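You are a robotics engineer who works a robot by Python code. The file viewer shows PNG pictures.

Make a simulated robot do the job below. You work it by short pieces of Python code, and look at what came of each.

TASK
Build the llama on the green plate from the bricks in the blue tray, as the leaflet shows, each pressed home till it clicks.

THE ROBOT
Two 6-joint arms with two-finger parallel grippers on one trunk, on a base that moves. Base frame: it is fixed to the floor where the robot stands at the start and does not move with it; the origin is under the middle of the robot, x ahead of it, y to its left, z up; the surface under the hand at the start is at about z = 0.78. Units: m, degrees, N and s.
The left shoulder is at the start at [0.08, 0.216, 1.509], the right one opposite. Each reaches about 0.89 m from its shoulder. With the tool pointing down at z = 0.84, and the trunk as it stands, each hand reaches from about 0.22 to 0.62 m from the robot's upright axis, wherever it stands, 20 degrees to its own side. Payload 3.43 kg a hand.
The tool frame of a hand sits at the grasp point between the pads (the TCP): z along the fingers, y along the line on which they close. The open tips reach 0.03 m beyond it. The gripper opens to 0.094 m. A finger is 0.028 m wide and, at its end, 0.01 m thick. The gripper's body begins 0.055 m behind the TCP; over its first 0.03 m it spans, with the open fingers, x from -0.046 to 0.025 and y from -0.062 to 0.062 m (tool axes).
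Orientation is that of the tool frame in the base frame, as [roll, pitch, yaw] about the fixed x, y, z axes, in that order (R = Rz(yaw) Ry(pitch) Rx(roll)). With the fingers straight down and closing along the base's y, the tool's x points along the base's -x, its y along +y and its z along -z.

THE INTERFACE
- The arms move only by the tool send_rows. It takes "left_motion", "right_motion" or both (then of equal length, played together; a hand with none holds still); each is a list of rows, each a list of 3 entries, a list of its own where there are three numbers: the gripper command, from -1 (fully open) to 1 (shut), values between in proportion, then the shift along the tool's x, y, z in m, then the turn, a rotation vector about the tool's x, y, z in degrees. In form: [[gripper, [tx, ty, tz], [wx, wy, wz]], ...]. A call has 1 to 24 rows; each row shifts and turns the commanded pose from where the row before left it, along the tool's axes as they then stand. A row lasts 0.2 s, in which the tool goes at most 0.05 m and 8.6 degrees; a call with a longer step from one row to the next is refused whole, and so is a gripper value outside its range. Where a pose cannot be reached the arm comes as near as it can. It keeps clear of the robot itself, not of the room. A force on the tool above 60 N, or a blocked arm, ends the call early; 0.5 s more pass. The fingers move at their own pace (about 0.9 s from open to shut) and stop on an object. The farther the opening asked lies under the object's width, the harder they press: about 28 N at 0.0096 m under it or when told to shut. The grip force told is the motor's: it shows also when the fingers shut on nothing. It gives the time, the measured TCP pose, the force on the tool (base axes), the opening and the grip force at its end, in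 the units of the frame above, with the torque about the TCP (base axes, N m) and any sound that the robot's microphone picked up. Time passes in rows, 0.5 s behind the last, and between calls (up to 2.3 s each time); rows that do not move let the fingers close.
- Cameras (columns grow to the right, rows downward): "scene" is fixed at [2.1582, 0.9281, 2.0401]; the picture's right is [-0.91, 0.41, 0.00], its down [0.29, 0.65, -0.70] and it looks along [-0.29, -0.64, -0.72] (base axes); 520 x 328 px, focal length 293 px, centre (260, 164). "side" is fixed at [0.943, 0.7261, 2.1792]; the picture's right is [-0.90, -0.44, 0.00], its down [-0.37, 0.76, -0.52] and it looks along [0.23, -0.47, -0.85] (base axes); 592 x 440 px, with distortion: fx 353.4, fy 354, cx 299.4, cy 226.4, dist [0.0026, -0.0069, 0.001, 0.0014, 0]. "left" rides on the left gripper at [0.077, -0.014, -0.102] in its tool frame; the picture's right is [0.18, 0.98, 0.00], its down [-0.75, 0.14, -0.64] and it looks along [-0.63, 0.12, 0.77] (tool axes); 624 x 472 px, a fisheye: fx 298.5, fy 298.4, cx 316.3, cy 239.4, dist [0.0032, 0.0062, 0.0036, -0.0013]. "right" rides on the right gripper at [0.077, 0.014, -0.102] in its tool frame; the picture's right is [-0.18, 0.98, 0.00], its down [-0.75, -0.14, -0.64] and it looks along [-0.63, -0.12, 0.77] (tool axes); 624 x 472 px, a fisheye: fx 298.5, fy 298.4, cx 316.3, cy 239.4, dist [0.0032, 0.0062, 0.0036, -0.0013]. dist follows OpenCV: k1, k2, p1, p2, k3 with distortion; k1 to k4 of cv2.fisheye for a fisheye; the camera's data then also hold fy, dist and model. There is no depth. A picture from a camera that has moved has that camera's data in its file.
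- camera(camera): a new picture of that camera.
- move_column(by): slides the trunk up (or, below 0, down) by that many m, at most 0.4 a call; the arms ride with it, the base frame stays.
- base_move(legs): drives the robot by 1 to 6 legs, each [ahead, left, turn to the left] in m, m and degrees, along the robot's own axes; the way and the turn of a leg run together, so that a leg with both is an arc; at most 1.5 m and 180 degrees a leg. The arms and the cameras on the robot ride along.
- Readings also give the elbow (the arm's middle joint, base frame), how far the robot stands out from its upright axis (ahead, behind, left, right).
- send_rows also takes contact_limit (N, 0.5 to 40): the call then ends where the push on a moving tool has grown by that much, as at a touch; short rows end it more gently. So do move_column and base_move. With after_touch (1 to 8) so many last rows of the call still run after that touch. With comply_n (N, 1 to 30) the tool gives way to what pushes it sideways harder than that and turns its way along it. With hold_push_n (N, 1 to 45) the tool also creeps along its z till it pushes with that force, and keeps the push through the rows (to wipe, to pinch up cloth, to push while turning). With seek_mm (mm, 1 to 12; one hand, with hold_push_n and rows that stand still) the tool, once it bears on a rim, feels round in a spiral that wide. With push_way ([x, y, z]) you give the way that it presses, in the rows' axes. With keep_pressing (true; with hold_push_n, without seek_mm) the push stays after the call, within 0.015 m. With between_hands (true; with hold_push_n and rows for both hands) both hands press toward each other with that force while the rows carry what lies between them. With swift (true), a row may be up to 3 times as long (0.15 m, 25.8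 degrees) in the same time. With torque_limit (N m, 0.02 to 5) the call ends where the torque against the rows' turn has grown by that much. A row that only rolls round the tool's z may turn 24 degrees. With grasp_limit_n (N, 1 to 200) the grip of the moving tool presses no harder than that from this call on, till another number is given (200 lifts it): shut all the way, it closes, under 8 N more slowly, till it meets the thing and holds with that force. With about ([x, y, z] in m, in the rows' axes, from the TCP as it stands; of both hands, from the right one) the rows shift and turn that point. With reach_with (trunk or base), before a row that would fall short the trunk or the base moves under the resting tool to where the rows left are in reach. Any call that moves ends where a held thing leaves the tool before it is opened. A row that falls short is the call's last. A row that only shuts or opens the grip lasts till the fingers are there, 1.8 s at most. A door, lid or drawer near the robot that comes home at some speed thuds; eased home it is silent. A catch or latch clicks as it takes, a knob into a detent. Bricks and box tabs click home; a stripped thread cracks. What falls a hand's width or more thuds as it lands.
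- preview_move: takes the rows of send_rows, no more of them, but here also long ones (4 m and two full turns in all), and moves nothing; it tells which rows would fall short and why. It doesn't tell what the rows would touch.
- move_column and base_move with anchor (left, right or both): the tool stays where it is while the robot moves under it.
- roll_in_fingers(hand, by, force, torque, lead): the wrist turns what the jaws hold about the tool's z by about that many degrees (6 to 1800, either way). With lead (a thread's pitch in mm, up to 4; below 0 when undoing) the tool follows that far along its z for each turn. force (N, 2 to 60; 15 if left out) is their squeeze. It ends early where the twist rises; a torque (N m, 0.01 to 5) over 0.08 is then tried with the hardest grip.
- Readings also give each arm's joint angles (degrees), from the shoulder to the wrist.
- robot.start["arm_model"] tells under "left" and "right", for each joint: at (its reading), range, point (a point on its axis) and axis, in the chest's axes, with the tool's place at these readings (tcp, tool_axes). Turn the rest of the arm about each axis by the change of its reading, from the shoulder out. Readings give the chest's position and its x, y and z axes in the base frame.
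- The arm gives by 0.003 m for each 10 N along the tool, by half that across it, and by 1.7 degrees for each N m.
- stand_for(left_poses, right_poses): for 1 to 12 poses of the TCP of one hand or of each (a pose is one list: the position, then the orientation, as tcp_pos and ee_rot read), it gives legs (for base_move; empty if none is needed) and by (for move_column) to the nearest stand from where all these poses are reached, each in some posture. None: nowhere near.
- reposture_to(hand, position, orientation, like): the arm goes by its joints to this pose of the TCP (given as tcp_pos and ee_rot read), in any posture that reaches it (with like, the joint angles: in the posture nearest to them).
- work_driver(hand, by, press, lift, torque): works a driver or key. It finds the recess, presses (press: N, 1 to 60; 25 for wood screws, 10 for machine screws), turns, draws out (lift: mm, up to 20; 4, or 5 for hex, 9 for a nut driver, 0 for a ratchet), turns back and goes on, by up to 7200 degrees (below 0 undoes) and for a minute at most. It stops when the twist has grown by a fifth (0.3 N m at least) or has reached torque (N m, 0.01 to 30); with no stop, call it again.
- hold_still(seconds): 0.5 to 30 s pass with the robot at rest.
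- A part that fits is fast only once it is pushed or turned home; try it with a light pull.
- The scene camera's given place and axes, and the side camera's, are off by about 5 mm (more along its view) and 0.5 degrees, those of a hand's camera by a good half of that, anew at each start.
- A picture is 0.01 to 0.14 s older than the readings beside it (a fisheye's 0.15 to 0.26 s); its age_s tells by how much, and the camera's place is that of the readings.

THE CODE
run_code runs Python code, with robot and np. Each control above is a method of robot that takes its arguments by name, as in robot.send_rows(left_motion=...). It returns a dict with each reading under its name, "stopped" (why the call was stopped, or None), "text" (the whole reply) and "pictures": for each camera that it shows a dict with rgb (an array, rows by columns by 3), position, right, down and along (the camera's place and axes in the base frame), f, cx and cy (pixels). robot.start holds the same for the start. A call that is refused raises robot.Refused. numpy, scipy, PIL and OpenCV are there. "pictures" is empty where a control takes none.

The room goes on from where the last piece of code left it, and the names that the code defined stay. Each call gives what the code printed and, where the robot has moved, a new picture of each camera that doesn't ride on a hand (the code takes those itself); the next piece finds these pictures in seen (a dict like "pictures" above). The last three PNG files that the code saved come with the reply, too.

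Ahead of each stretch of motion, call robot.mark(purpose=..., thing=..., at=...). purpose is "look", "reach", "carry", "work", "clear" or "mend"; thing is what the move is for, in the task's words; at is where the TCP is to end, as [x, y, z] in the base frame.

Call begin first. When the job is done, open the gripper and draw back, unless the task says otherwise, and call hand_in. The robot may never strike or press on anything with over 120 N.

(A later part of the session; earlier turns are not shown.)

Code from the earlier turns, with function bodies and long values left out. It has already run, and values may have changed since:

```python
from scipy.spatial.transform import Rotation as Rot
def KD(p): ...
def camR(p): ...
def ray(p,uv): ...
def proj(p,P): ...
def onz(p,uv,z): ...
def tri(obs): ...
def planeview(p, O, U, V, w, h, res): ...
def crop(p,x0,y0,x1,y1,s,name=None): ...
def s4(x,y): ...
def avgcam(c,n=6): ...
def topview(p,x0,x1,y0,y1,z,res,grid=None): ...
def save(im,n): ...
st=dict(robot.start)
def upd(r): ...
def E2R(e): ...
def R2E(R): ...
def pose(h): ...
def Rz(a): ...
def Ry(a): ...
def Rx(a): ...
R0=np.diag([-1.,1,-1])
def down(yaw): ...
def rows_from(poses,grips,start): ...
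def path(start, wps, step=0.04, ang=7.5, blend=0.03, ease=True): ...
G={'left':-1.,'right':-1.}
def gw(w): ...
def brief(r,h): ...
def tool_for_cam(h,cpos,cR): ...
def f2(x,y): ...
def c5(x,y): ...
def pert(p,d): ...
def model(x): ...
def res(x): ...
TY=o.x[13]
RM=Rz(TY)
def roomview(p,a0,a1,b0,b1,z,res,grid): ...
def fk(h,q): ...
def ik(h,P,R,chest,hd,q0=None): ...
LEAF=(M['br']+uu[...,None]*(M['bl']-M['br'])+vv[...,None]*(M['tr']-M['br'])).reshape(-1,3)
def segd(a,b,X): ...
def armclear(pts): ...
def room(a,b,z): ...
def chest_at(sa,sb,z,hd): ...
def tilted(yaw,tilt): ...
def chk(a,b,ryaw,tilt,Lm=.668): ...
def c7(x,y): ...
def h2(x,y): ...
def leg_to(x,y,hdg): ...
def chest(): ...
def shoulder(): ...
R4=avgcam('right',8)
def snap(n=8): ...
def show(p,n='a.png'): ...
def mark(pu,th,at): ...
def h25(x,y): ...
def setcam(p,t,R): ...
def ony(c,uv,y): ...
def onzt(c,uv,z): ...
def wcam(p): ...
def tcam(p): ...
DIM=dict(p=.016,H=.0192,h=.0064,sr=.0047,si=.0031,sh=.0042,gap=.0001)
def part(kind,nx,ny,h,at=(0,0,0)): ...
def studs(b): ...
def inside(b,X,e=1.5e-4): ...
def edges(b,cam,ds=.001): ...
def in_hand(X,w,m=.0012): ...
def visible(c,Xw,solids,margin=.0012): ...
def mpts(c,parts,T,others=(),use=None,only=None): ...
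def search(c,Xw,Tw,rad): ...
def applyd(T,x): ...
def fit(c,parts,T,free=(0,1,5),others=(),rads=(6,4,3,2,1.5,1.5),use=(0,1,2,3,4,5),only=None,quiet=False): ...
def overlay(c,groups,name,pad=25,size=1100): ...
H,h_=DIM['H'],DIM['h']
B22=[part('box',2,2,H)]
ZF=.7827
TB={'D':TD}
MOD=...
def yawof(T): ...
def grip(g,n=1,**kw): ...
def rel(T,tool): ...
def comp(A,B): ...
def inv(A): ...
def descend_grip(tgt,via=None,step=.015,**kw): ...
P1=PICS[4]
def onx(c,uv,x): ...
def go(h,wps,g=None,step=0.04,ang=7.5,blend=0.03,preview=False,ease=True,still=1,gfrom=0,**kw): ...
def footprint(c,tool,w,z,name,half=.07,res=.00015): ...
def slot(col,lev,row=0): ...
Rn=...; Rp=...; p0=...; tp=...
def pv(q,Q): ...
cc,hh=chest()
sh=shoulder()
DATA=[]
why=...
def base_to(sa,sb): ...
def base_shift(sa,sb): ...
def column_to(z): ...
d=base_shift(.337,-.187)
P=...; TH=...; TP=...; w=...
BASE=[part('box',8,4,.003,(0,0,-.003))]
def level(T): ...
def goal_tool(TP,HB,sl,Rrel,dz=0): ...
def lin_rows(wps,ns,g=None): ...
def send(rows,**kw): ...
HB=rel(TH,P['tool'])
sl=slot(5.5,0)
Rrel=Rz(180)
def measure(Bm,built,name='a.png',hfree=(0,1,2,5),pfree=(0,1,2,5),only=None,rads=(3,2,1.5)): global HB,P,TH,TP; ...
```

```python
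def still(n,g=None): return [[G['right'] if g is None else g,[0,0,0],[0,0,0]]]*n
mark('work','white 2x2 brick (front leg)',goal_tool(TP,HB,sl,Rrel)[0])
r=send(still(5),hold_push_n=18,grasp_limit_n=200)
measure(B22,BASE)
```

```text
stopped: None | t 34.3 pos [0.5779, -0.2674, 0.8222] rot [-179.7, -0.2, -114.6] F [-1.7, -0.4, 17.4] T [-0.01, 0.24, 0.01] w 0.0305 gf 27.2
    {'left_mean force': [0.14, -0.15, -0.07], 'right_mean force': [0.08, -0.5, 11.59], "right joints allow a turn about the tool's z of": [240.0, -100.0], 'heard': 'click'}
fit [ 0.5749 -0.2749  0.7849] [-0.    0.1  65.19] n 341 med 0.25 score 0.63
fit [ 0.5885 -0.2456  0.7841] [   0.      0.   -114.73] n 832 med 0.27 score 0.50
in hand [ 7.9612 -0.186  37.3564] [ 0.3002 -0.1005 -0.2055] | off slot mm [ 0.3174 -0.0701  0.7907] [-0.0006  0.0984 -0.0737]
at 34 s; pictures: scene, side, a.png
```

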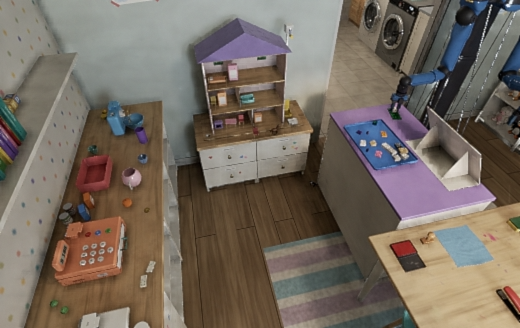

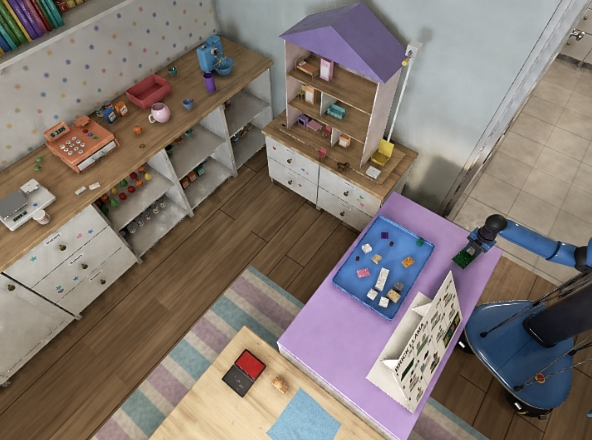

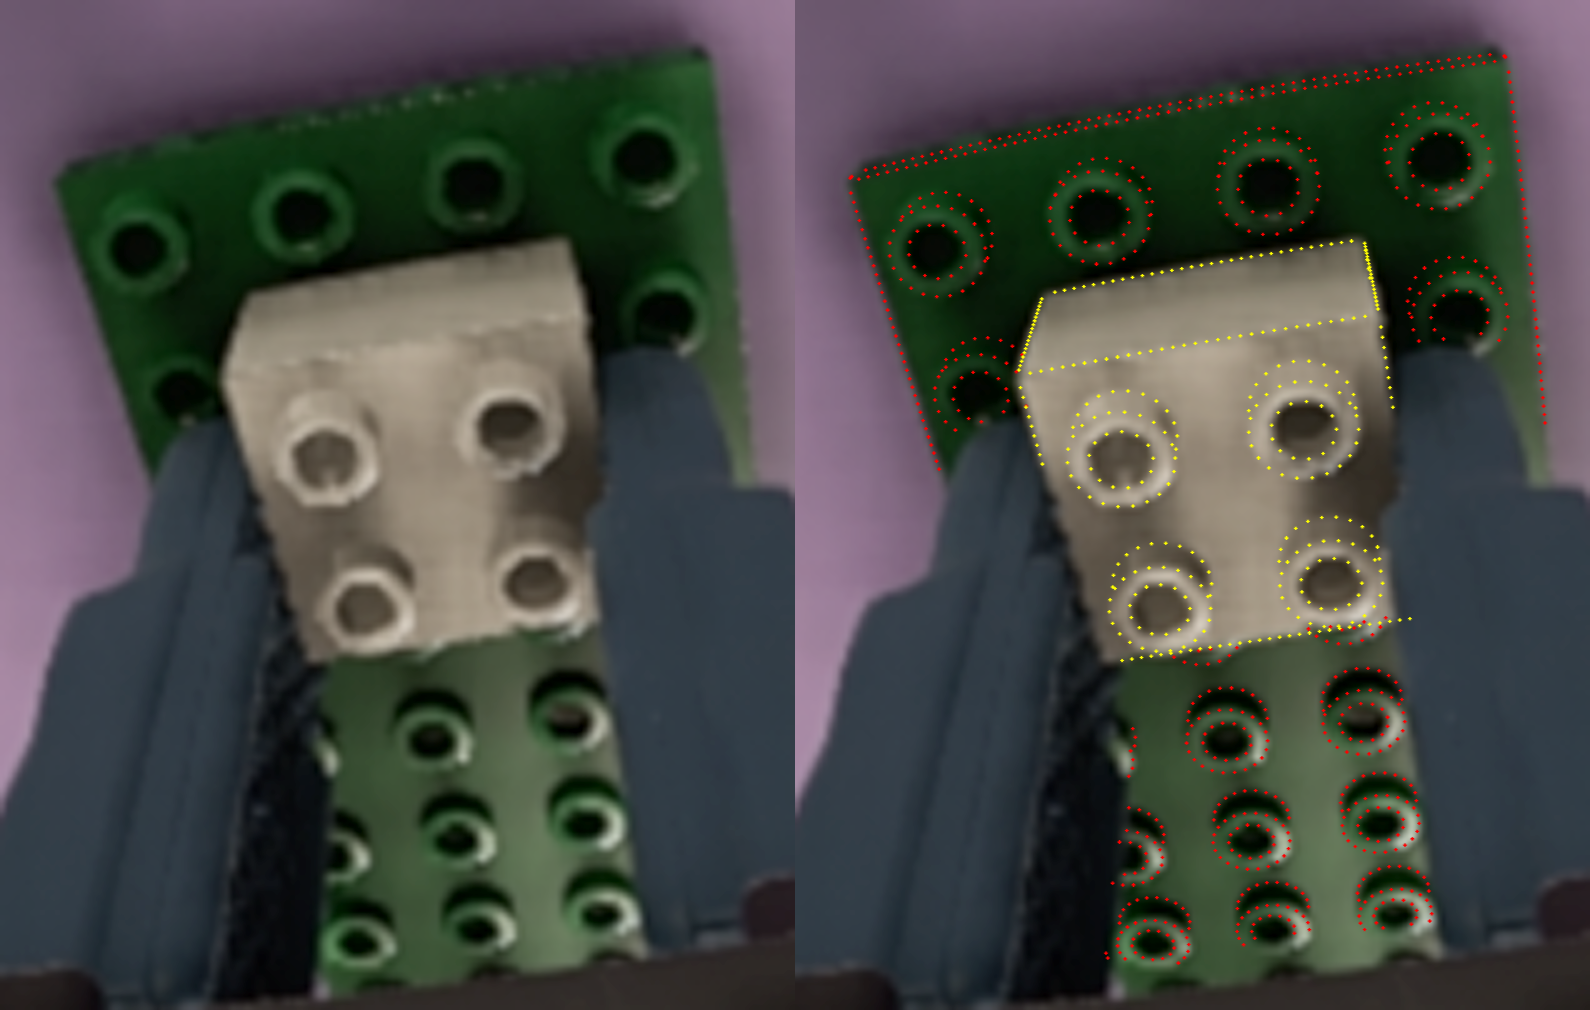

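```python
r=send([[1,[0,0,-.0012],[0,0,0]]]+still(2))
measure(B22,BASE)
```

```text
stopped: None | t 35.1 pos [0.5784, -0.2676, 0.8222] rot [-179.7, -0.2, -114.6] F [1.0, 1.3, 14.4] T [-0.07, 0.22, -0.04] w 0.0307 gf 28.2
    {'left_mean force': [-0.08, 0.36, 0.72], 'right_mean force': [1.34, 0.63, 14.44], "right joints allow a turn about the tool's z of": [240.0, -100.0]}
fit [ 0.5754 -0.2751  0.7849] [-0.    0.1  65.24] n 342 med 0.25 score 0.62
fit [ 0.589  -0.2458  0.7841] [   0.      0.   -114.72] n 835 med 0.26 score 0.50
in hand [ 7.9657 -0.1712 37.3656] [ 0.3    -0.1007 -0.1589] | off slot mm [ 0.3423 -0.0904  0.7783] [-0.0006  0.0984 -0.039 ]
at 35 s; pictures: scene, side, a.png
```

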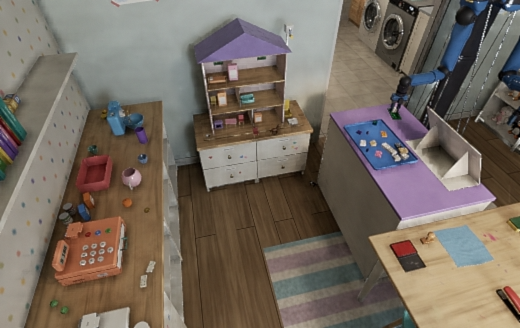

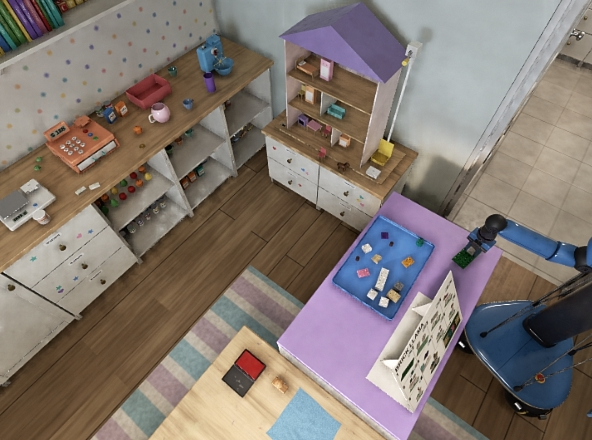

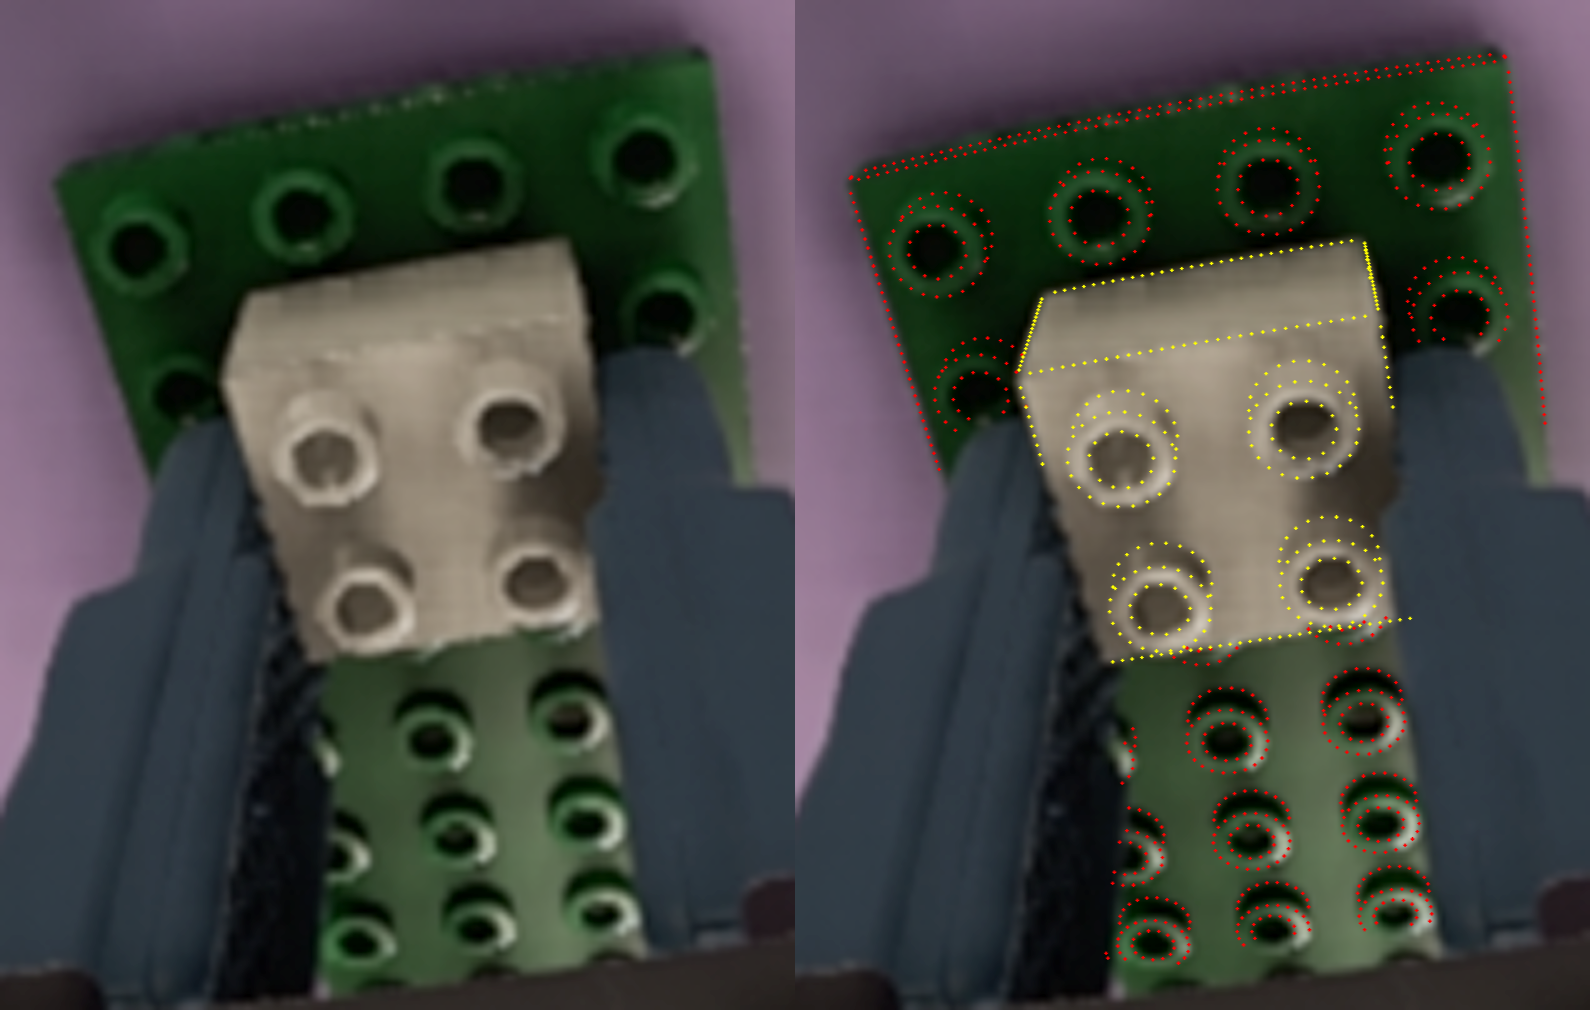

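```python
r=send([[1,[0,0,-.00265],[0,0,0]]]*2+still(2))
measure(B22,BASE)
```

```text
stopped: None | t 35.9 pos [0.5776, -0.2676, 0.8222] rot [-179.7, -0.2, -114.6] F [0.6, -1.0, 3.3] T [0.02, 0.08, 0.02] w 0.0307 gf 27.9
    {'left_mean force': [-0.15, 0.05, -0.32], 'right_mean force': [0.99, 0.36, 3.68], "right joints allow a turn about the tool's z of": [240.0, -100.0]}
fit [ 0.5746 -0.2751  0.7849] [-0.    0.1  65.21] n 341 med 0.24 score 0.63
fit [ 0.5882 -0.2458  0.7841] [   0.      0.   -114.72] n 835 med 0.27 score 0.49
in hand [ 7.9491 -0.1773 37.3707] [ 0.3001 -0.1006 -0.1918] | off slot mm [ 0.3279 -0.0825  0.7834] [-0.0006  0.0984 -0.0693]
at 36 s; pictures: scene, side, a.png
```

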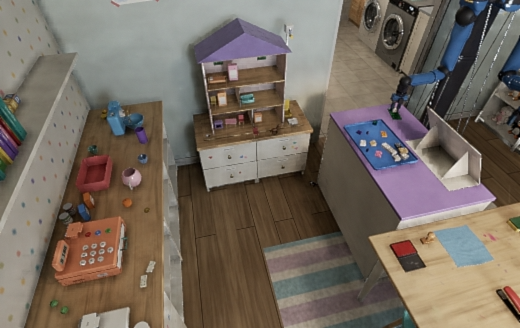

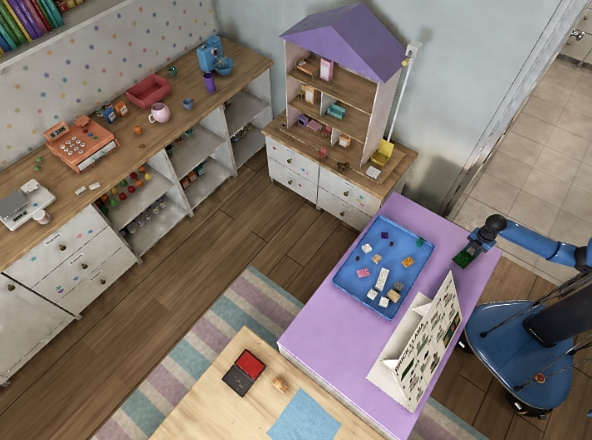

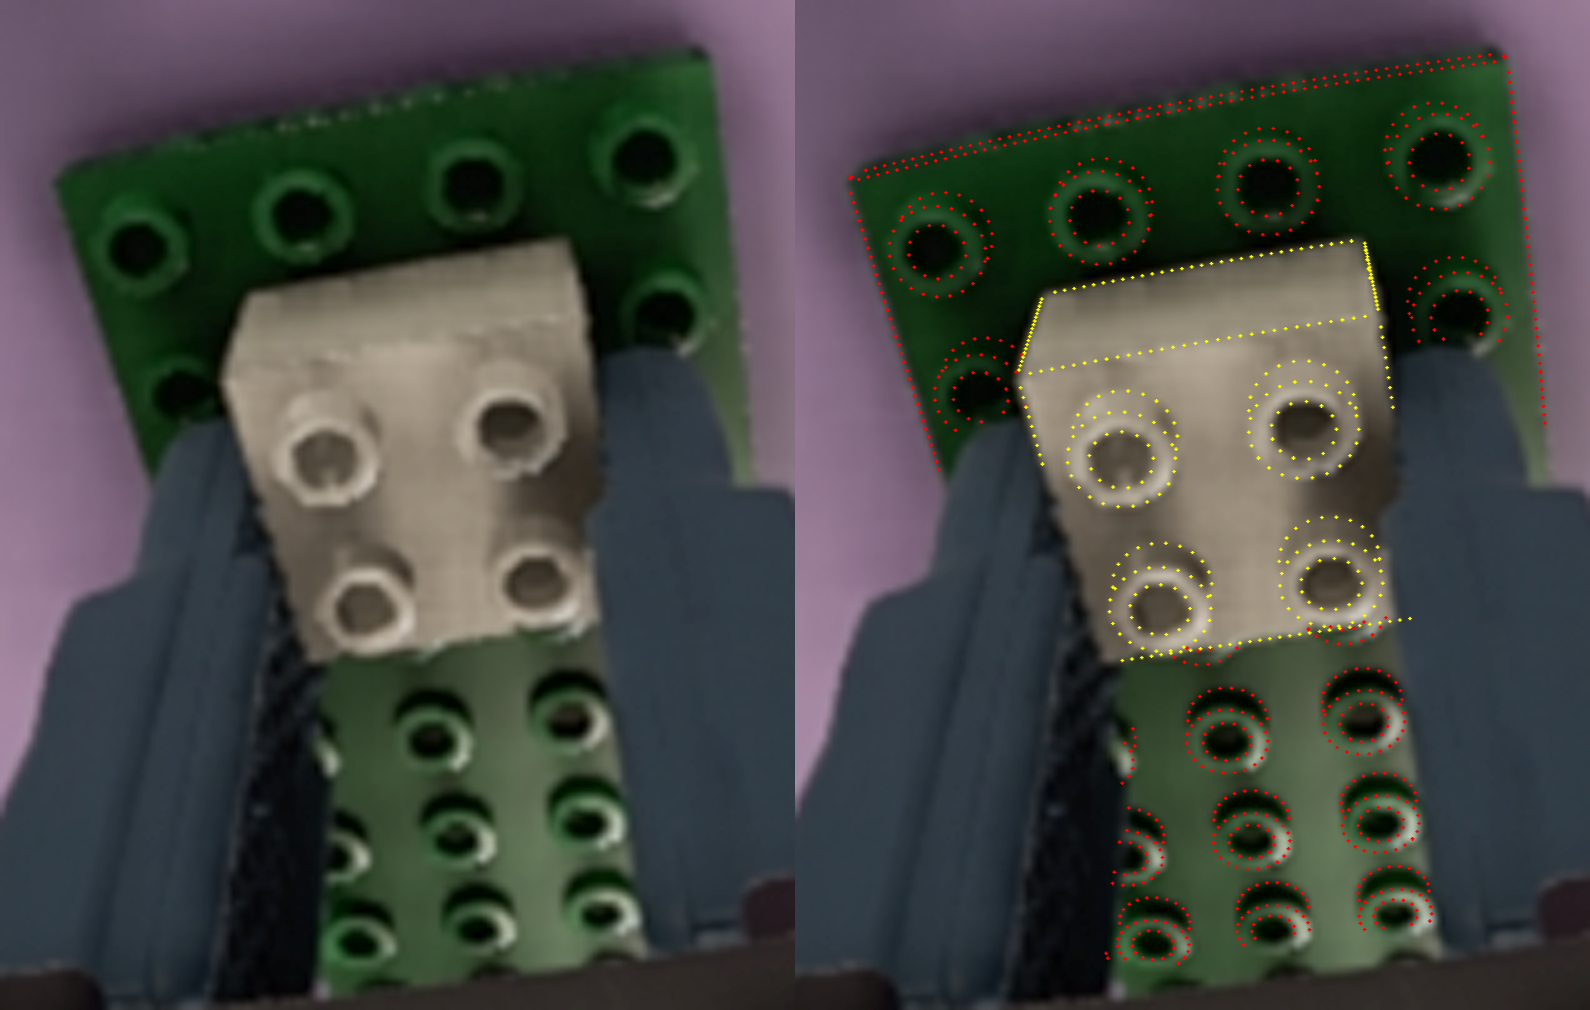

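```python
r=send([[1,[0,0,-.0033],[0,0,0]]]+still(2))
measure(B22,BASE)
```

```text
stopped: None | t 36.6 pos [0.5763, -0.2672, 0.8234] rot [-179.7, -0.1, -114.6] F [0.1, -0.2, -0.9] T [0.02, 0.03, -0.04] w 0.0307 gf 27.5
    {'left_mean force': [0.13, 0.09, 0.37], 'right_mean force': [0.14, 0.12, -0.33], "right joints allow a turn about the tool's z of": [240.0, -100.0]}
fit [ 0.5733 -0.2746  0.7861] [-0.   -0.   65.22] n 342 med 0.24 score 0.63
fit [ 0.5869 -0.2453  0.7853] [   0.      0.   -114.72] n 834 med 0.28 score 0.51
in hand [ 7.9575 -0.1756 37.3625] [ 0.3001 -0.1006 -0.1774] | off slot mm [ 0.3505 -0.0933  0.755 ] [-0.0002 -0.0016 -0.0524]
at 37 s; pictures: scene, side, a.png
```

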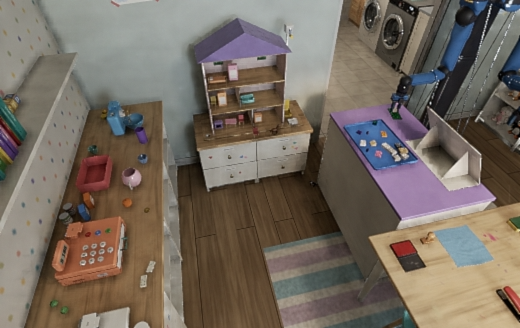

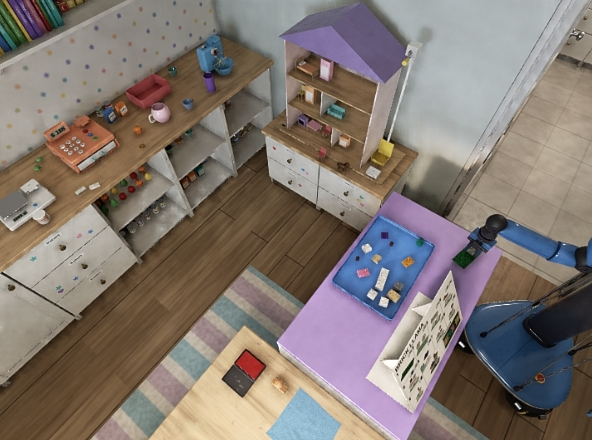

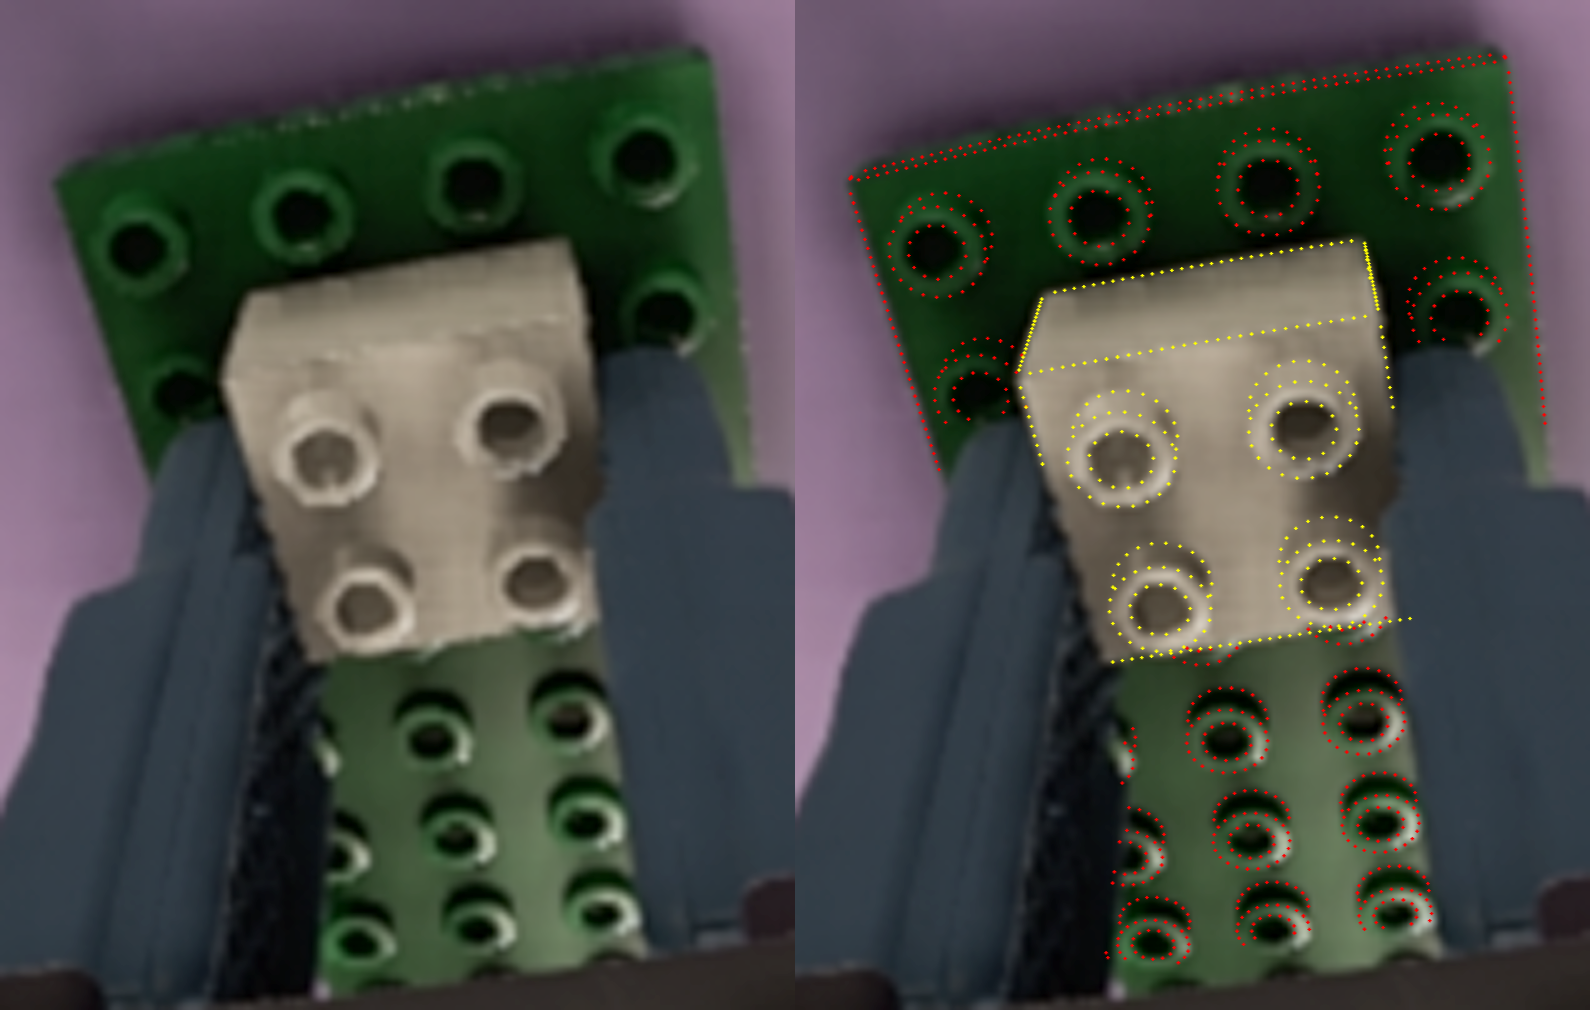

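```python
def dimfit(items):
    A=[];Bv=[];n=len(items)
    for i,(c,parts,T,oth) in enumerate(items):
        T=fit(c,parts,T,free=(0,1,2,5),rads=(2,1.5),others=oth,quiet=True);L=fit.last;Pm,K=L['P'],L['K']
        f=lambda Pm,T:((proj(c,Pm@T[1].T+T[0])-L['q'])*L['n']).sum(1)
        r0=f(Pm,T);J=np.zeros((len(Pm),4*n+6))
        for j,k in enumerate((0,1,2,5)): J[:,4*i+j]=(f(Pm,applyd(T,np.eye(6)[k]*.01))-r0)/.01
        ss=np.concatenate([studs(b) for b in parts]);d=Pm[:,None]-ss;d=d[np.arange(len(Pm)),np.linalg.norm(d,axis=2).argmin(1)];d[:,2]=0
        rad=d/np.linalg.norm(d,axis=1)[:,None];out=np.where(abs(d)>.0078,np.sign(d),0)
        for j,D in enumerate((rad*np.isin(K,(3,5))[:,None],rad*(K==4)[:,None],np.isin(K,(3,4))[:,None]*np.array([0,0,1.]),out*(K<3)[:,None])): J[:,4*n+j]=(f(Pm+D*1e-5,T)-r0)/.01
        for j in(0,1): J[:,4*n+4+j]=(f(Pm,applyd(T,np.r_[0,0,0,c['tool'][1][:,j]*.01]))-r0)/.01
        w=np.sqrt(L['w']/(1+(r0/.6)**2));A.append(J*w[:,None]);Bv.append(-r0*w)
    return np.linalg.lstsq(np.vstack(A),np.concatenate(Bv),rcond=None)[0][-6:]
BUILT=BASE+[part('box',2,2,H,slot(5.5,0))]
it=[(wcam(P),BUILT,TP,()),(wcam(P1),B22,(np.array([.8345,-.1426,.7823]),Rz(43.4)),()),(wcam(R4),BASE,(np.array([.589,-.246,.7811]),Rz(-114.85)),())]
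print('d sr,si,sh,size,rx,ry');[print(dimfit([i])) for i in it];print(dimfit(it))
from scipy.spatial import cKDTree
strut=np.array([room(a,b,z) for a in np.arange(.56,.712,.005) for z in np.arange(.78,.99,.005) for b in(.24,)])
LT=cKDTree(np.r_[LEAF,strut])
def boxpts(x0,x1,y0,y1,z0,z1,s=.008):
    g=np.meshgrid(*[np.linspace(a,b,max(2,int((b-a)/s)+1)) for a,b in((x0,x1),(y0,y1),(z0,z1))]);return np.stack(g,-1).reshape(-1,3)
HAND=np.r_[boxpts(-.016,.016,-.045,.045,-.055,.04),boxpts(-.046,.028,-.064,.064,-.12,-.055),boxpts(.04,.105,-.012,.04,-.15,-.09),boxpts(-.036,.036,-.036,.036,-.25,-.12)]
def handclear(q): return LT.query(HAND@q[1].T+q[0])[0].min()
def check(wps,start=None,ch=None):
    ps=path(start or pose('right'),wps);cc,hh=chest();cc=cc if ch is None else ch
    S_=[ik('right',*q,cc,hh) for q in ps]
    print('hand clear %.3f forearm axis %.3f ikerr %.1f min pitch %.1f min elbow %.0f'%(min(handclear(q) for q in ps),min(armclear(s[1]) for s in S_),max(s[2] for s in S_),min(s[0][1] for s in S_),min(s[0][3] for s in S_)),'end q',S_[-1][0].round())
def grasp_pose(T,yaw,tilt=0,low=.008,off=0):
    # low: height of the fingers' lowest corner over the brick's foot; the pad's contact patch is centred 'off' from the brick's middle (toward the camera)
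    R=tilted(yaw,tilt);u=Rz(yaw)@[-1,0,0];t=np.radians(tilt)
    tip=T[0]+[0,0,low+.0135*abs(np.sin(t))]+u*(off-.004*np.sin(t)/.4)
    return tip-R[:,2]*.03,R
def trunk_for(q,Lm=.672,sh=None):
    w=q[0]-q[1][:,2]*.205;d=np.linalg.norm((w-(shoulder() if sh is None else sh))[:2]);return d,w[2]+np.sqrt(max(0,Lm**2-d*d))
TB['B']=(room(.864,.279,.781),Rz(90+TY))
for t in(20,22,25,28):
    q=grasp_pose(TB['B'],90+TY,t,.006);d,z=trunk_for(q);print(t,round(d,3),round(z,3));ch=np.r_[chest()[0][:2],z]
    check([q],(q[0]+[0,0,.05],q[1]),ch)
```

```text
d sr,si,sh,size,rx,ry
[-0.0618  0.0427  0.0104 -0.0472 -0.054   0.1127]
[-0.0671 -0.0883 -0.1617 -0.0118 -0.0581  0.434 ]
[-0.0848 -0.0979  0.7214 -0.1273 -0.2483  0.458 ]
[-0.0728 -0.0267  0.0571 -0.0922 -0.0213  0.1999]
20 0.656 1.16
hand clear 0.090 forearm axis 0.080 ikerr 0.0 min pitch 61.3 min elbow 34 end q [ 36.  61.   0.  34.  16. -83. -54.]
22 0.651 1.176
hand clear 0.090 forearm axis 0.083 ikerr 0.0 min pitch 59.6 min elbow 34 end q [ 36.  60.   0.  34.  18. -81. -55.]
25 0.645 1.195
hand clear 0.090 forearm axis 0.088 ikerr 0.0 min pitch 57.4 min elbow 34 end q [ 37.  58.   0.  34.  21. -78. -57.]
28 0.639 1.209
hand clear 0.090 forearm axis 0.094 ikerr 0.0 min pitch 55.3 min elbow 34 end q [ 38.  56.   0.  34.  24. -75. -59.]
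at 37 s; pictures: none, as the robot has not moved
```

```python
DIM.update(sr=.00463,gap=.00018)
def release(thing,dn=.0014,up=.03,w=.043):
    p,R=pose('right');g=gw(w)
    mark('clear',thing,p+[0,0,up])
    v=R.T@np.array([0,0,1.])
    rows=[[G['right'],[float(x) for x in -v*dn],[0,0,0]],[g,[0,0,0],[0,0,0]]]+[[g,[float(x) for x in v*up*f],[0,0,0]] for f in(.4,.6)]
    r=send(rows);G['right']=g;return r
release('white 2x2 brick (front leg)')
def seeplate(name='a.png',built=None,full=False):
    global P,TP
    built=built or BUILT;P=snap();c=wcam(P)
    TP=fit(c,built,TP,rads=(4,3,2),quiet=True);TP=fit(c,built,TP,free=(0,1,2,5),rads=(3,2,1.5,1.5))
    if full: fit(c,built,TP,free=range(6),rads=(2,1.5,1.5))
    overlay(c,[(built,TP)],name,10)
seeplate()
qB=grasp_pose(TB['B'],90+TY,20,.006);drop=st['chest position'][2]-1.175
hov=(qB[0]+[0,0,.05+drop],qB[1])
w=[(room(.79,.0,.98),tilted(73,10)),hov]
check(w)
if go('right',w,preview=True):
    mark('reach','white 2x2 brick (hind leg)',qB[0])
    go('right',w,blend=.06,step=.045)
    P=snap();c=wcam(P);show(P,'b.png')
    save(roomview(c,0.73,0.95,0.1,0.36,ZF+H,0.0003,0.02),'c.png')
```

```text
stopped: None | t 38.2 pos [0.5762, -0.2679, 0.8519] rot [-179.6, 0.1, -114.7] F [0.6, -0.2, -0.5] T [0.01, 0.0, 0.0] w 0.0424 gf 0.1
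    {"right joints allow a turn about the tool's z of": [240.0, -100.0]}
fit [ 0.5867 -0.2456  0.786 ] [   0.      0.   -114.76] n 1831 med 0.24 score 0.59
hand clear 0.087 forearm axis 0.179 ikerr 0.0 min pitch -9.6 min elbow 39 end q [ 36.  62.   0.  39.  16. -89. -52.]
16 every row is in reach | forearm axis to leaflet 0.179
stopped: None | t 41.7 pos [0.9024, 0.1026, 1.0927] rot [-179.8, 19.7, -101.0] F [-0.1, 0.0, -0.4] T [0.04, -0.02, -0.02] w 0.0424 gf 0.0
    {"right joints allow a turn about the tool's z of": [220.0, -120.0]}
at 42 s; pictures: scene, side, a.png, b.png, c.png
```

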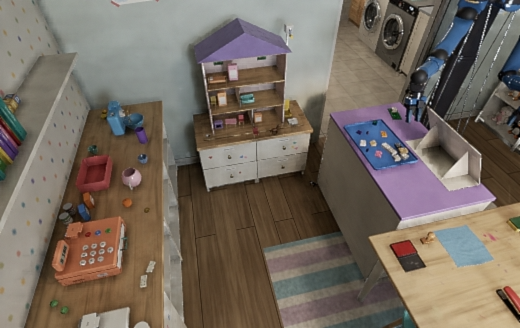

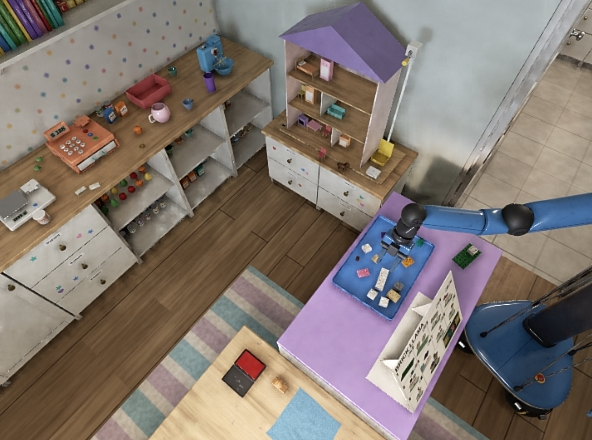

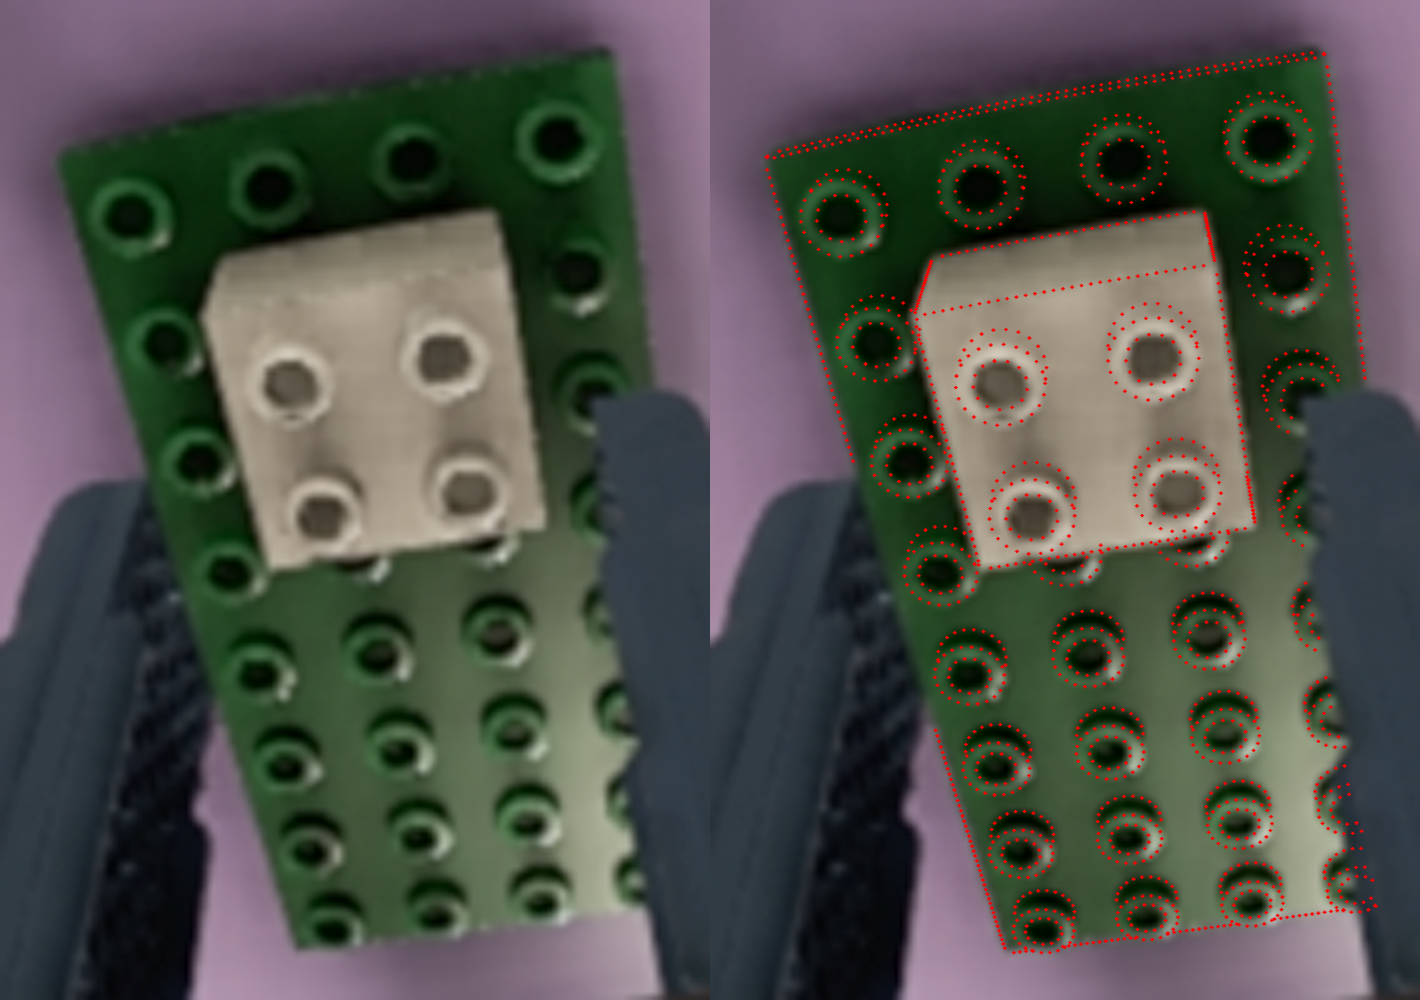

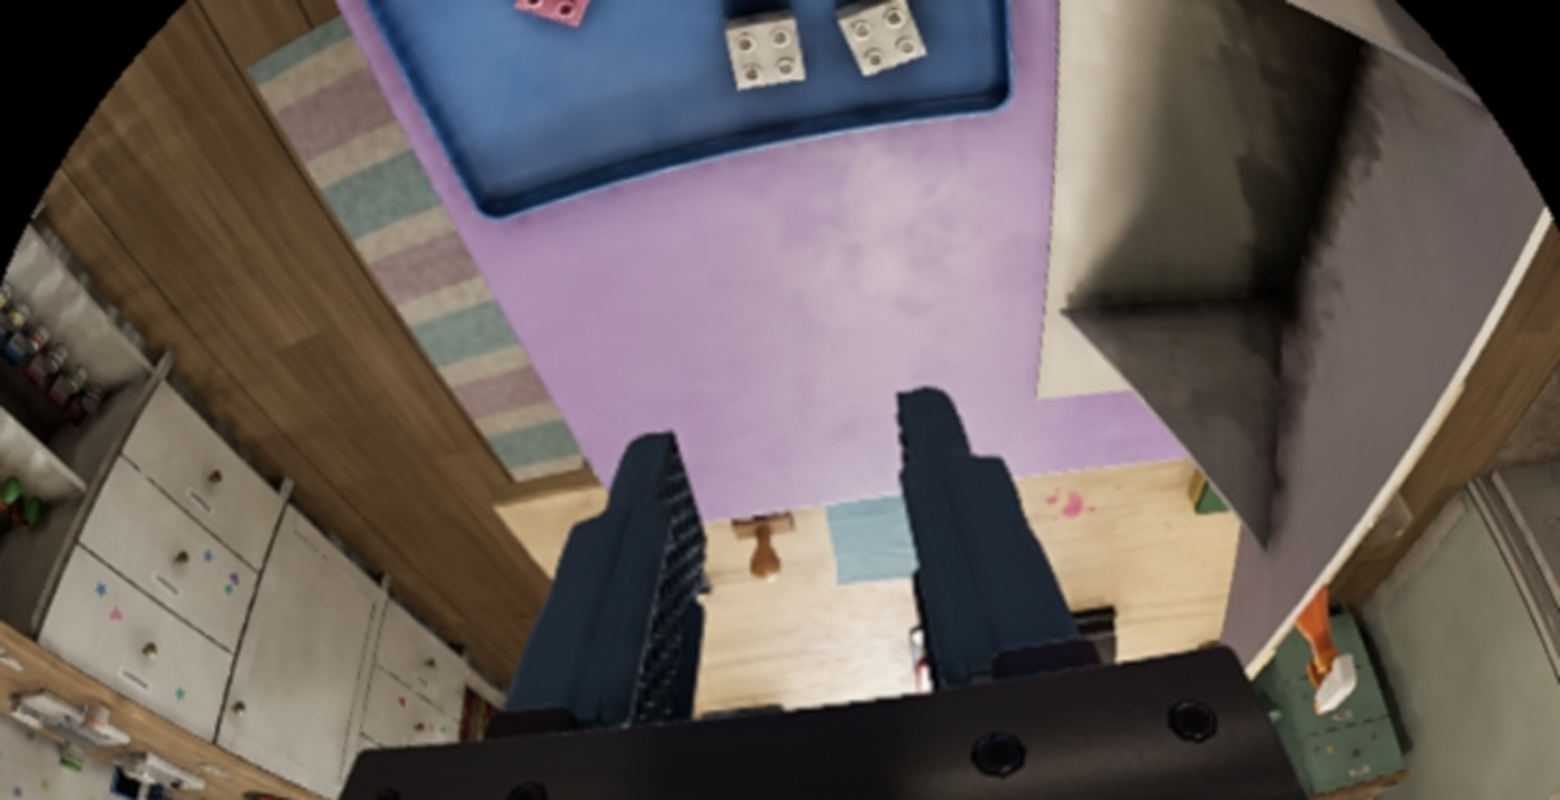

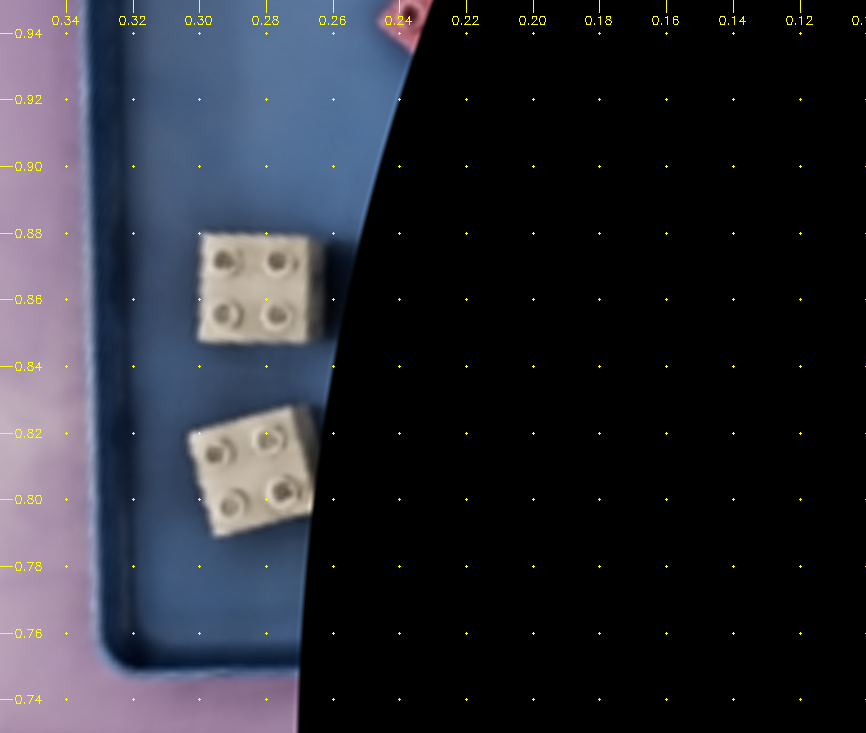

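```python
TB['B']=fit(c,B22,(room(.863,.283,ZF),Rz(89+TY)),rads=(4,3,2,1.5))
TB['A']=fit(c,B22,(room(.808,.283,ZF),Rz(104+TY)),rads=(4,3,2,1.5))
column_to(1.175)
P=snap();c=wcam(P);show(P,'b.png')
def find(n,rads=(6,4,3,2),oth=()):
    c=wcam(P);fr=(0,1) if n in('e1','e2') else (0,1,5);o=[(MOD[k],TB[k]) for k in oth]
    T=fit(c,MOD[n],TB[n],free=fr,rads=rads,quiet=True,others=o);print(n,end=' ');TB[n]=fit(c,MOD[n],T,free=fr+(2,),rads=(3,2,1.5,1.5),others=o);return TB[n]
find('B');find('A')
qB=grasp_pose(TB['B'],yawof(TB['B']),20,.0075)
footprint(c,qB,st['right_width'],TB['B'][0][2]+H,'a.png')
```

```text
fit [0.9019 0.1129 0.7827] [ 0.    0.   77.91] n 385 med 0.25 score 0.70
fit [0.8483 0.124  0.7827] [ 0.    0.   93.82] n 351 med 0.19 score 0.75
stopped: None | t 45.2 pos [0.9037, 0.1011, 0.8682] rot [-179.7, 19.8, -101.0] F [-0.6, 0.3, 0.7] T [-0.01, -0.03, 0.0] w 0.0424 gf 0.1
chest [0.0676, -0.2144, 1.1751]
B fit [0.902  0.1126 0.7822] [ 0.    0.   77.97] n 378 med 0.17 score 0.75
A fit [0.8481 0.1233 0.7827] [ 0.   0.  93.7] n 404 med 0.16 score 0.75
at 45 s; pictures: scene, side, b.png, a.png
```

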